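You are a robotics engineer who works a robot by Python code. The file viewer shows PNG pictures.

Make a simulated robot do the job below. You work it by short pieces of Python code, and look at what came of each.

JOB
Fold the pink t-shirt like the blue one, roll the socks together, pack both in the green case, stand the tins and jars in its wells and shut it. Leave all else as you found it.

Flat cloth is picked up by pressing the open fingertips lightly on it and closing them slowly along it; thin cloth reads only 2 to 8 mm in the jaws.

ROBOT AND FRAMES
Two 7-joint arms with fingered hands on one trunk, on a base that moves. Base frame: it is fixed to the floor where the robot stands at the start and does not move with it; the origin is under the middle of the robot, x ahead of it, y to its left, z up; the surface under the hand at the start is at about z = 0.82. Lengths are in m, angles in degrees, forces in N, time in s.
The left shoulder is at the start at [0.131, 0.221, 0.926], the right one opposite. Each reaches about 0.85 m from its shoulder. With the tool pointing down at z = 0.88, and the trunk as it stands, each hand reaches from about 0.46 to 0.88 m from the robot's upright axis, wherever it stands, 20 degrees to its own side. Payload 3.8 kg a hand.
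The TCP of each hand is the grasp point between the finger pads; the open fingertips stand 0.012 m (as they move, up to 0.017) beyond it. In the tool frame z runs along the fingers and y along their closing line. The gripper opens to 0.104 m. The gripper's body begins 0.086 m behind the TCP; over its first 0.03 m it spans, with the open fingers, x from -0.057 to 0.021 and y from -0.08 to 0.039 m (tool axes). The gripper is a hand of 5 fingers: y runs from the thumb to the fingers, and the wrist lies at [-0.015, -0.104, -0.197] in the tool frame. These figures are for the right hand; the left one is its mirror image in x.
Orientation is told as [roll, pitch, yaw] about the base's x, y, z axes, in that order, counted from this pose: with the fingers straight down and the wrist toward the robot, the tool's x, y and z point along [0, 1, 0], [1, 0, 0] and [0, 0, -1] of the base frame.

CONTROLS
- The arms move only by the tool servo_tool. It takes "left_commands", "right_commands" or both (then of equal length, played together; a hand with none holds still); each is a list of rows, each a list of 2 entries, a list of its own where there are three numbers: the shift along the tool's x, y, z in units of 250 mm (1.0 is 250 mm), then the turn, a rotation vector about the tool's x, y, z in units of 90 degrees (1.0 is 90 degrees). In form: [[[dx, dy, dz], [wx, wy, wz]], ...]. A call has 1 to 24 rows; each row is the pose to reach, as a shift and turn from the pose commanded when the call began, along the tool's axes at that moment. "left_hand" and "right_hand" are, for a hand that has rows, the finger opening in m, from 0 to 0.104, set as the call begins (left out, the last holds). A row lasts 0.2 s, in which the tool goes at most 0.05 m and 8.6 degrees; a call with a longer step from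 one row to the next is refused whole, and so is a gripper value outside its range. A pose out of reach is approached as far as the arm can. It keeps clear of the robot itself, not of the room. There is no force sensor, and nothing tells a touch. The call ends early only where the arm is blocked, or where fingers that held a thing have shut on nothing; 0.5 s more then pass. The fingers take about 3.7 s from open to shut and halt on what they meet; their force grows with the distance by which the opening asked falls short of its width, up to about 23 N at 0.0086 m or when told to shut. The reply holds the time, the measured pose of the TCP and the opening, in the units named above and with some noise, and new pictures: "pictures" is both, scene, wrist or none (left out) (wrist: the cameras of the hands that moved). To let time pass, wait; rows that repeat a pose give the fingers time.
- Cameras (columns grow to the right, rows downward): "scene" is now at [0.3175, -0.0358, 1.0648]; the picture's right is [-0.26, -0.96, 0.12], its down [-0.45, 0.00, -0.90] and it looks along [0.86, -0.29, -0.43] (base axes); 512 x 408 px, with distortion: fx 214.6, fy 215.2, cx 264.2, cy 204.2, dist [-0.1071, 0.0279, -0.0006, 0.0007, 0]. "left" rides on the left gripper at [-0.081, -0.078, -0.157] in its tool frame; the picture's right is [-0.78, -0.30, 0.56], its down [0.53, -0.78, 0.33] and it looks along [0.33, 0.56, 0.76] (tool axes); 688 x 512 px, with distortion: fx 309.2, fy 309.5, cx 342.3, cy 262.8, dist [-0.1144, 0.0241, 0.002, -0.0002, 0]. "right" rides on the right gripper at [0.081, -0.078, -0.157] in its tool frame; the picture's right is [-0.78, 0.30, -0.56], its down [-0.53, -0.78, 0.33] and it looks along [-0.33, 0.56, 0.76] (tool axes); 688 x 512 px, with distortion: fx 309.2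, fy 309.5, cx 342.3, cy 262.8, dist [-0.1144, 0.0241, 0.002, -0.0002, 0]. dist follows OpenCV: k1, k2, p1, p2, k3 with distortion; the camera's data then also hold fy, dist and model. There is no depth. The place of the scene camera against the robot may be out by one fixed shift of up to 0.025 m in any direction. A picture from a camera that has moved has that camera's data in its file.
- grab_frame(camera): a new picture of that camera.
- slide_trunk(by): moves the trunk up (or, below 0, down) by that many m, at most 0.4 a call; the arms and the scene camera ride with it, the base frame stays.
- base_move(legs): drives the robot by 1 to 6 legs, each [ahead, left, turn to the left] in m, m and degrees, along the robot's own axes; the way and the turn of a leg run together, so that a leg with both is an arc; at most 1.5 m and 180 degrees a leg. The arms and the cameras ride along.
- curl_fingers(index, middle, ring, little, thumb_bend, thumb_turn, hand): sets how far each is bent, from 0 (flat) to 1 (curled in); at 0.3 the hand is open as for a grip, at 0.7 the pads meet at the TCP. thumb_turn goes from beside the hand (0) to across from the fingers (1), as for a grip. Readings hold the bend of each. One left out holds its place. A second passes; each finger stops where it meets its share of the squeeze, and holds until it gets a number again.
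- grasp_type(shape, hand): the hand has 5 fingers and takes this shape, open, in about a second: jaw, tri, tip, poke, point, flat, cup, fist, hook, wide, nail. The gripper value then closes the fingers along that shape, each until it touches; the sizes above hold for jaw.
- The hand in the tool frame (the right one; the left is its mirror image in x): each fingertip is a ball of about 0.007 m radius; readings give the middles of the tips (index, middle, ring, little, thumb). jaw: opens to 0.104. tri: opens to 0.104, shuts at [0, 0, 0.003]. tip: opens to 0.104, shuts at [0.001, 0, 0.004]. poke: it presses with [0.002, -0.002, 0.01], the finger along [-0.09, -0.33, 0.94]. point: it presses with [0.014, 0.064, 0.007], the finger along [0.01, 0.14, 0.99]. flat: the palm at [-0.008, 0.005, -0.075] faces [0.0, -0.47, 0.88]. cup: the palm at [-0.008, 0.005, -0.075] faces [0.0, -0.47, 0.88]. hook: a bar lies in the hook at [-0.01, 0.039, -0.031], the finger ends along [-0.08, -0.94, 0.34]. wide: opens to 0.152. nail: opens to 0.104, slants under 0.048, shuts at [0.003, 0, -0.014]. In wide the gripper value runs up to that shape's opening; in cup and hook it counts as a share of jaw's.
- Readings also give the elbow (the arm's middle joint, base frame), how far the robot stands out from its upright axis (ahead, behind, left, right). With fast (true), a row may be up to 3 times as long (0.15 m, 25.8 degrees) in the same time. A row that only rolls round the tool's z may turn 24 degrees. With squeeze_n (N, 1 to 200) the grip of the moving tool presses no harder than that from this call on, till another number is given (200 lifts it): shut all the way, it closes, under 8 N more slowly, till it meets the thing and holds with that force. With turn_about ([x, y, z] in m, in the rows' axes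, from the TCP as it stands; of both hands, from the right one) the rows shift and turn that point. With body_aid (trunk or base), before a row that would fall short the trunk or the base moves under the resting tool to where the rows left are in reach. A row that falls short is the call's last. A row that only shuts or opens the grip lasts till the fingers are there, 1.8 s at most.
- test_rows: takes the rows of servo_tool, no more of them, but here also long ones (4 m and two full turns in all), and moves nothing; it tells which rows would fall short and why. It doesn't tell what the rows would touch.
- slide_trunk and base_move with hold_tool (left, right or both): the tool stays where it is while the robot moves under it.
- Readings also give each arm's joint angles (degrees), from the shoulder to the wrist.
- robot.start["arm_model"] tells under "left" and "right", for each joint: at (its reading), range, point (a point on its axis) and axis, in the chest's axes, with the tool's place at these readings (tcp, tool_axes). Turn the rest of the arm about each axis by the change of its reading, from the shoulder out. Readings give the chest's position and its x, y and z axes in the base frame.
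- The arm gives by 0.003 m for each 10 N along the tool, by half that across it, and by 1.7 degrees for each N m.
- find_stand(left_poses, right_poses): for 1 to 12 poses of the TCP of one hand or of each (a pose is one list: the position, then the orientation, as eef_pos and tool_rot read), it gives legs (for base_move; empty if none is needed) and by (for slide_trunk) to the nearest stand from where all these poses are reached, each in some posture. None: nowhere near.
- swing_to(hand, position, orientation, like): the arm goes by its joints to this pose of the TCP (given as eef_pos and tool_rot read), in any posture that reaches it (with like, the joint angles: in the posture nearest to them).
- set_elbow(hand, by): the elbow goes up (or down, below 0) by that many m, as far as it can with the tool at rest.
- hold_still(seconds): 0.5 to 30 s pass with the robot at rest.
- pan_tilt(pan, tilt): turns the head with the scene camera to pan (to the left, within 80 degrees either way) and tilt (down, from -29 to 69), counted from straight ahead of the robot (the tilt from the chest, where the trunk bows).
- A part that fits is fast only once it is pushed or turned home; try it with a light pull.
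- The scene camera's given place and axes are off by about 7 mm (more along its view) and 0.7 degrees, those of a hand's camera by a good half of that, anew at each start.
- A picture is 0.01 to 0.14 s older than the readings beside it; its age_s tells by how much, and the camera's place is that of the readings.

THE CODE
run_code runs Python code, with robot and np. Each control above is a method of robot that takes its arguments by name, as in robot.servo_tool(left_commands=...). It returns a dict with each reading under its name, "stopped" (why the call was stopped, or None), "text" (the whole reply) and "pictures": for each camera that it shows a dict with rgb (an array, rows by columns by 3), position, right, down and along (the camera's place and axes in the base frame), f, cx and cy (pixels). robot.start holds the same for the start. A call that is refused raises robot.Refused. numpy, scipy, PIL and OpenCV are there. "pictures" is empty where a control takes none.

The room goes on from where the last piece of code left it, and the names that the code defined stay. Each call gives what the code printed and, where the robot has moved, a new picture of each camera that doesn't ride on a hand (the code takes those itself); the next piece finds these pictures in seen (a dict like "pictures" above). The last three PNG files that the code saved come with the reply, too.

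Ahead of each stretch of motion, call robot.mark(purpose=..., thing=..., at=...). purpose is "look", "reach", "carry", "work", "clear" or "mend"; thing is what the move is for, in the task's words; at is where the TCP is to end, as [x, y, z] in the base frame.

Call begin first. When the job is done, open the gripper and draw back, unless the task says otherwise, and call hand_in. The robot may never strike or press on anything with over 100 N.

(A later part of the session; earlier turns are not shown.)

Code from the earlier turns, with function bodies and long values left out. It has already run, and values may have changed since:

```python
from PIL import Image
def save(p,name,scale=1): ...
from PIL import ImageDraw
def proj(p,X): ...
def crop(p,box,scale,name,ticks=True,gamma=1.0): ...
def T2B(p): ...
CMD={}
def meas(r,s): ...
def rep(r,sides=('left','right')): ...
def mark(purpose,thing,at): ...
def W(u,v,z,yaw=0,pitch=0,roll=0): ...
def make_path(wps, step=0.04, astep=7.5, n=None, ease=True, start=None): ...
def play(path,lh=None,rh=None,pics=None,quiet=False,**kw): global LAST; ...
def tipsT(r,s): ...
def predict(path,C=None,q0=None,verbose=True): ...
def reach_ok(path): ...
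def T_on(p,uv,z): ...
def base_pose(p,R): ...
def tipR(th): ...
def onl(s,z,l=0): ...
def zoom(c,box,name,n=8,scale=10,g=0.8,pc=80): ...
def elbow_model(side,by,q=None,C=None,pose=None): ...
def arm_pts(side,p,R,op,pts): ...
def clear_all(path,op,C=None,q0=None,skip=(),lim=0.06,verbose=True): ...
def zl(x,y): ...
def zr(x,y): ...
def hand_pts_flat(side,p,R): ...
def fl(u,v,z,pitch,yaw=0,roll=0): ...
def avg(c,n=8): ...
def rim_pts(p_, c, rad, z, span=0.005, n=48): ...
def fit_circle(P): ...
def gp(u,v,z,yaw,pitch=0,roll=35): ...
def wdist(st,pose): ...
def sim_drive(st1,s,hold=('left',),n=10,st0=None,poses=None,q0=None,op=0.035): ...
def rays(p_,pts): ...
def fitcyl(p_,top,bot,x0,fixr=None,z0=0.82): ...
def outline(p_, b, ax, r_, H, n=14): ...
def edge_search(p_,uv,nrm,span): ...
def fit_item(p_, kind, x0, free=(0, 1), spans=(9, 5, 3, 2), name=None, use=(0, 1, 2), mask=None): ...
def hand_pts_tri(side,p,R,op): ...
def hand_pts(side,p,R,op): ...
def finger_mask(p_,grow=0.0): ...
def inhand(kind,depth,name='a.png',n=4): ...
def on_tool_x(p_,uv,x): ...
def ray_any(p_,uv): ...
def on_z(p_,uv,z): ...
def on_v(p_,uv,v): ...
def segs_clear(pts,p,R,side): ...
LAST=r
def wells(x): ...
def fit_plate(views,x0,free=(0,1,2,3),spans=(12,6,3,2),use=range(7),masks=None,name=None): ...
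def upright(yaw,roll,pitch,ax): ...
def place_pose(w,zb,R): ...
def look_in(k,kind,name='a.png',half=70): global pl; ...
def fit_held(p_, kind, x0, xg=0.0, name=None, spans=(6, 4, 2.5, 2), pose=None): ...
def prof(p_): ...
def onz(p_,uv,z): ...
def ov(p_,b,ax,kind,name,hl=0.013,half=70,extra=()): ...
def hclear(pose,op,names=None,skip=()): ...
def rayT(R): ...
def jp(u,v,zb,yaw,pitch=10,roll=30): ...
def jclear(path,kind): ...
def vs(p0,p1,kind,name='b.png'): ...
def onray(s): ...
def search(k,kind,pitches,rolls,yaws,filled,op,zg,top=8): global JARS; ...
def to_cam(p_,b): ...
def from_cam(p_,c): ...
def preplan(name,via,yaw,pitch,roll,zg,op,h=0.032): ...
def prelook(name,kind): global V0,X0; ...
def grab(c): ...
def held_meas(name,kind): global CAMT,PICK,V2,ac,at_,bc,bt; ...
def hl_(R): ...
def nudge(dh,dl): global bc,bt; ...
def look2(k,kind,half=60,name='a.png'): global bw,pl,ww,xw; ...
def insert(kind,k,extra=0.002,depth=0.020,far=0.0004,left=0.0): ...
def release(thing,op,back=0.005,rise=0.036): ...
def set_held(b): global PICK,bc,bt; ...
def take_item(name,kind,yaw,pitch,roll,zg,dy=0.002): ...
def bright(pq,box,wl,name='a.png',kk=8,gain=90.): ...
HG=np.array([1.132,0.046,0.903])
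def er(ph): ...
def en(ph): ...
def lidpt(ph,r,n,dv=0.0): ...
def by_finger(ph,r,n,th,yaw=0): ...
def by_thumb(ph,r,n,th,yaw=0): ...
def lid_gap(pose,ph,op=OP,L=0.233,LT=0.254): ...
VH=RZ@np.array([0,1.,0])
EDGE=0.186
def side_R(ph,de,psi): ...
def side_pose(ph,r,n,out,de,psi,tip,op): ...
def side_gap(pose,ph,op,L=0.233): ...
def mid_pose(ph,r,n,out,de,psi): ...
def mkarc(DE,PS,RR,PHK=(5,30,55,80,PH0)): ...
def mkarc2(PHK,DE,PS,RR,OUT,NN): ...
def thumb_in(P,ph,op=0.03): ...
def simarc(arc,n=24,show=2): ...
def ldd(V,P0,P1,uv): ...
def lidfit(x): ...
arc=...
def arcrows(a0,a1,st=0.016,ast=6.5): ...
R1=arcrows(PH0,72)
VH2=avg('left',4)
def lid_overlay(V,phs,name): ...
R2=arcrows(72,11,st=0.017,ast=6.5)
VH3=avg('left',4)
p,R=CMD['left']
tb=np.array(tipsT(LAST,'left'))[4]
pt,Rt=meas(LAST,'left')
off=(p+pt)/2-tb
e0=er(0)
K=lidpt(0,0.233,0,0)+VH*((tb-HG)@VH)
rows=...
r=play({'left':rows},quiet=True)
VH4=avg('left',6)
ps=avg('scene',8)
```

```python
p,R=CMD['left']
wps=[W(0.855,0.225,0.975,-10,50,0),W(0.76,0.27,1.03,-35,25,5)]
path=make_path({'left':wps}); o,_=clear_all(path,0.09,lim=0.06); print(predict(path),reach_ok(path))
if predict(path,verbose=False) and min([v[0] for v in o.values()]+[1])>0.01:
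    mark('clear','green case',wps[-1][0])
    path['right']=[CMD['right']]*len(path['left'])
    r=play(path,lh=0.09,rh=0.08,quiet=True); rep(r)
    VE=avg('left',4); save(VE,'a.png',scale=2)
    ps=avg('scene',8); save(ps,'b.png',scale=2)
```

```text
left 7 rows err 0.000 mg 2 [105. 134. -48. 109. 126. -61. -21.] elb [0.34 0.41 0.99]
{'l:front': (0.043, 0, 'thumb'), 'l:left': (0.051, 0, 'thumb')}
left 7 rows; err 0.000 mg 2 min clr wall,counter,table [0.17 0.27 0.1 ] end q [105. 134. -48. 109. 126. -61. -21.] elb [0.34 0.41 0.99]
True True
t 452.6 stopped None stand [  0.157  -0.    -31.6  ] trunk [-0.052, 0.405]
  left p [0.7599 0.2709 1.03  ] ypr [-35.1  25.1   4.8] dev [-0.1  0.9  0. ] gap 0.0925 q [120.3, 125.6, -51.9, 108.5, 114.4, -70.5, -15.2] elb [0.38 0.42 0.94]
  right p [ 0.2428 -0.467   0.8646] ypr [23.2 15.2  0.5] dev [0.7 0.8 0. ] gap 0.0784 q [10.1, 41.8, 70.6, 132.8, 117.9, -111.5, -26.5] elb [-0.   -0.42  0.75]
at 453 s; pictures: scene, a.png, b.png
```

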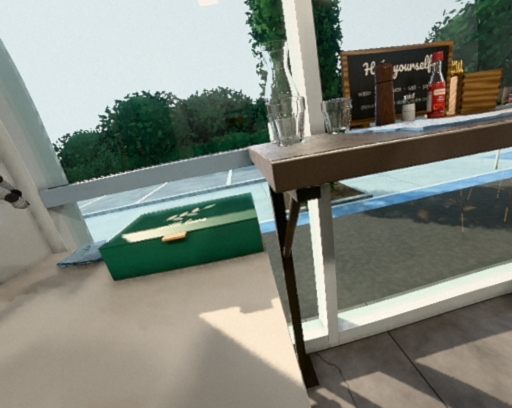

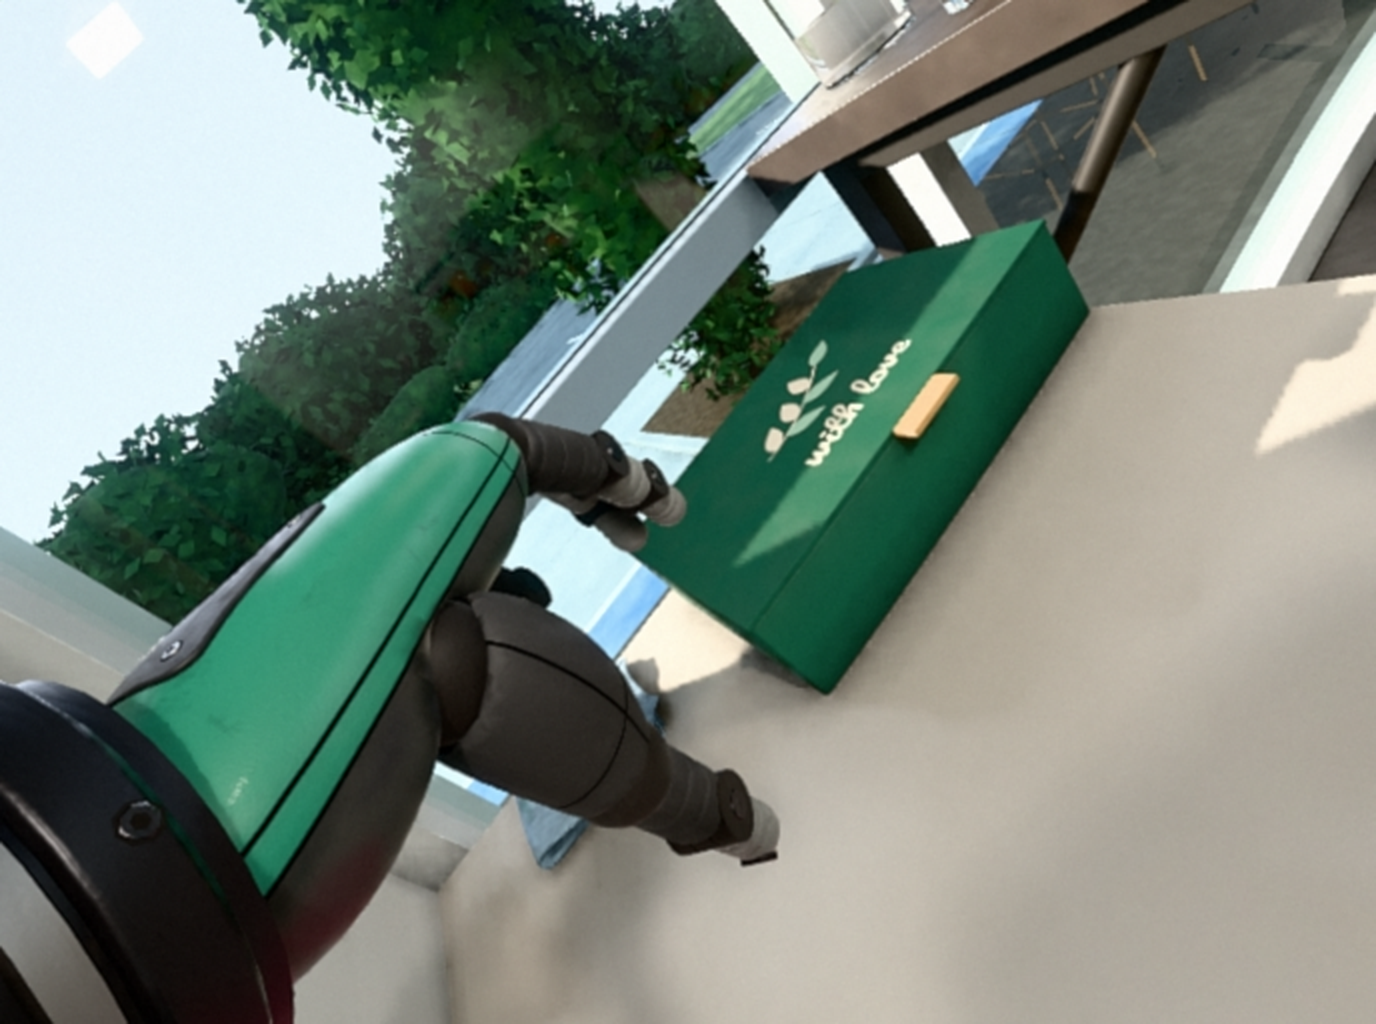

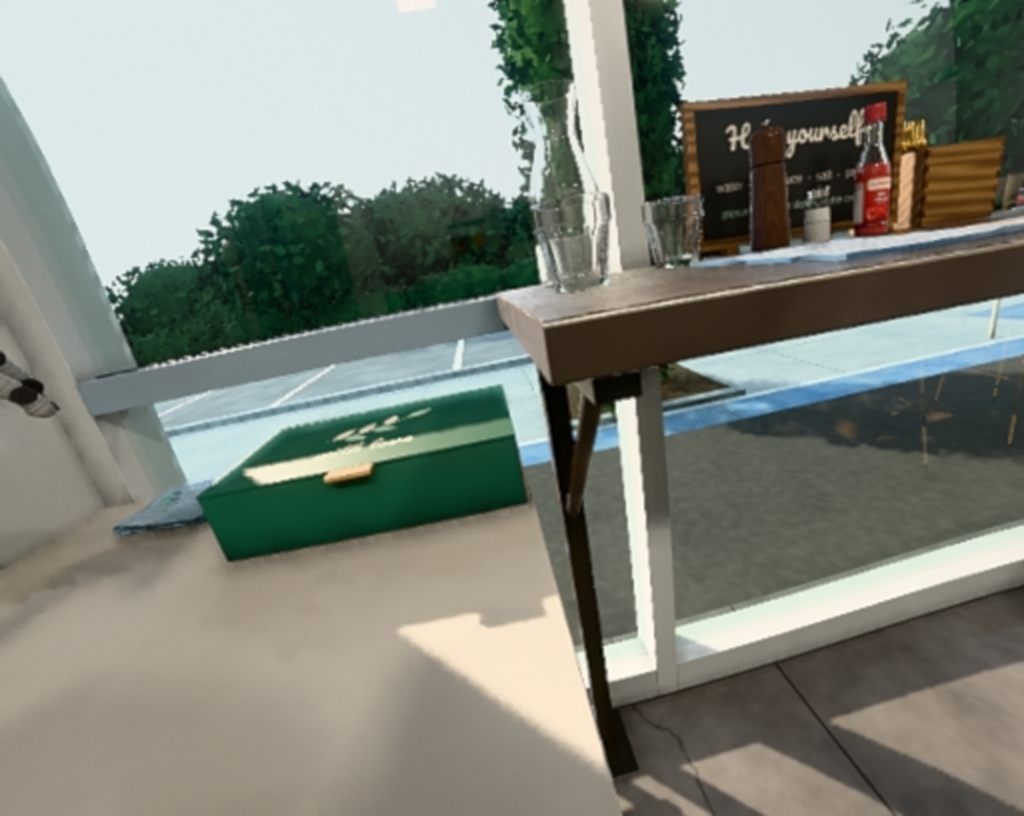

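Request:
hand_in()

```text
Handed in.
```

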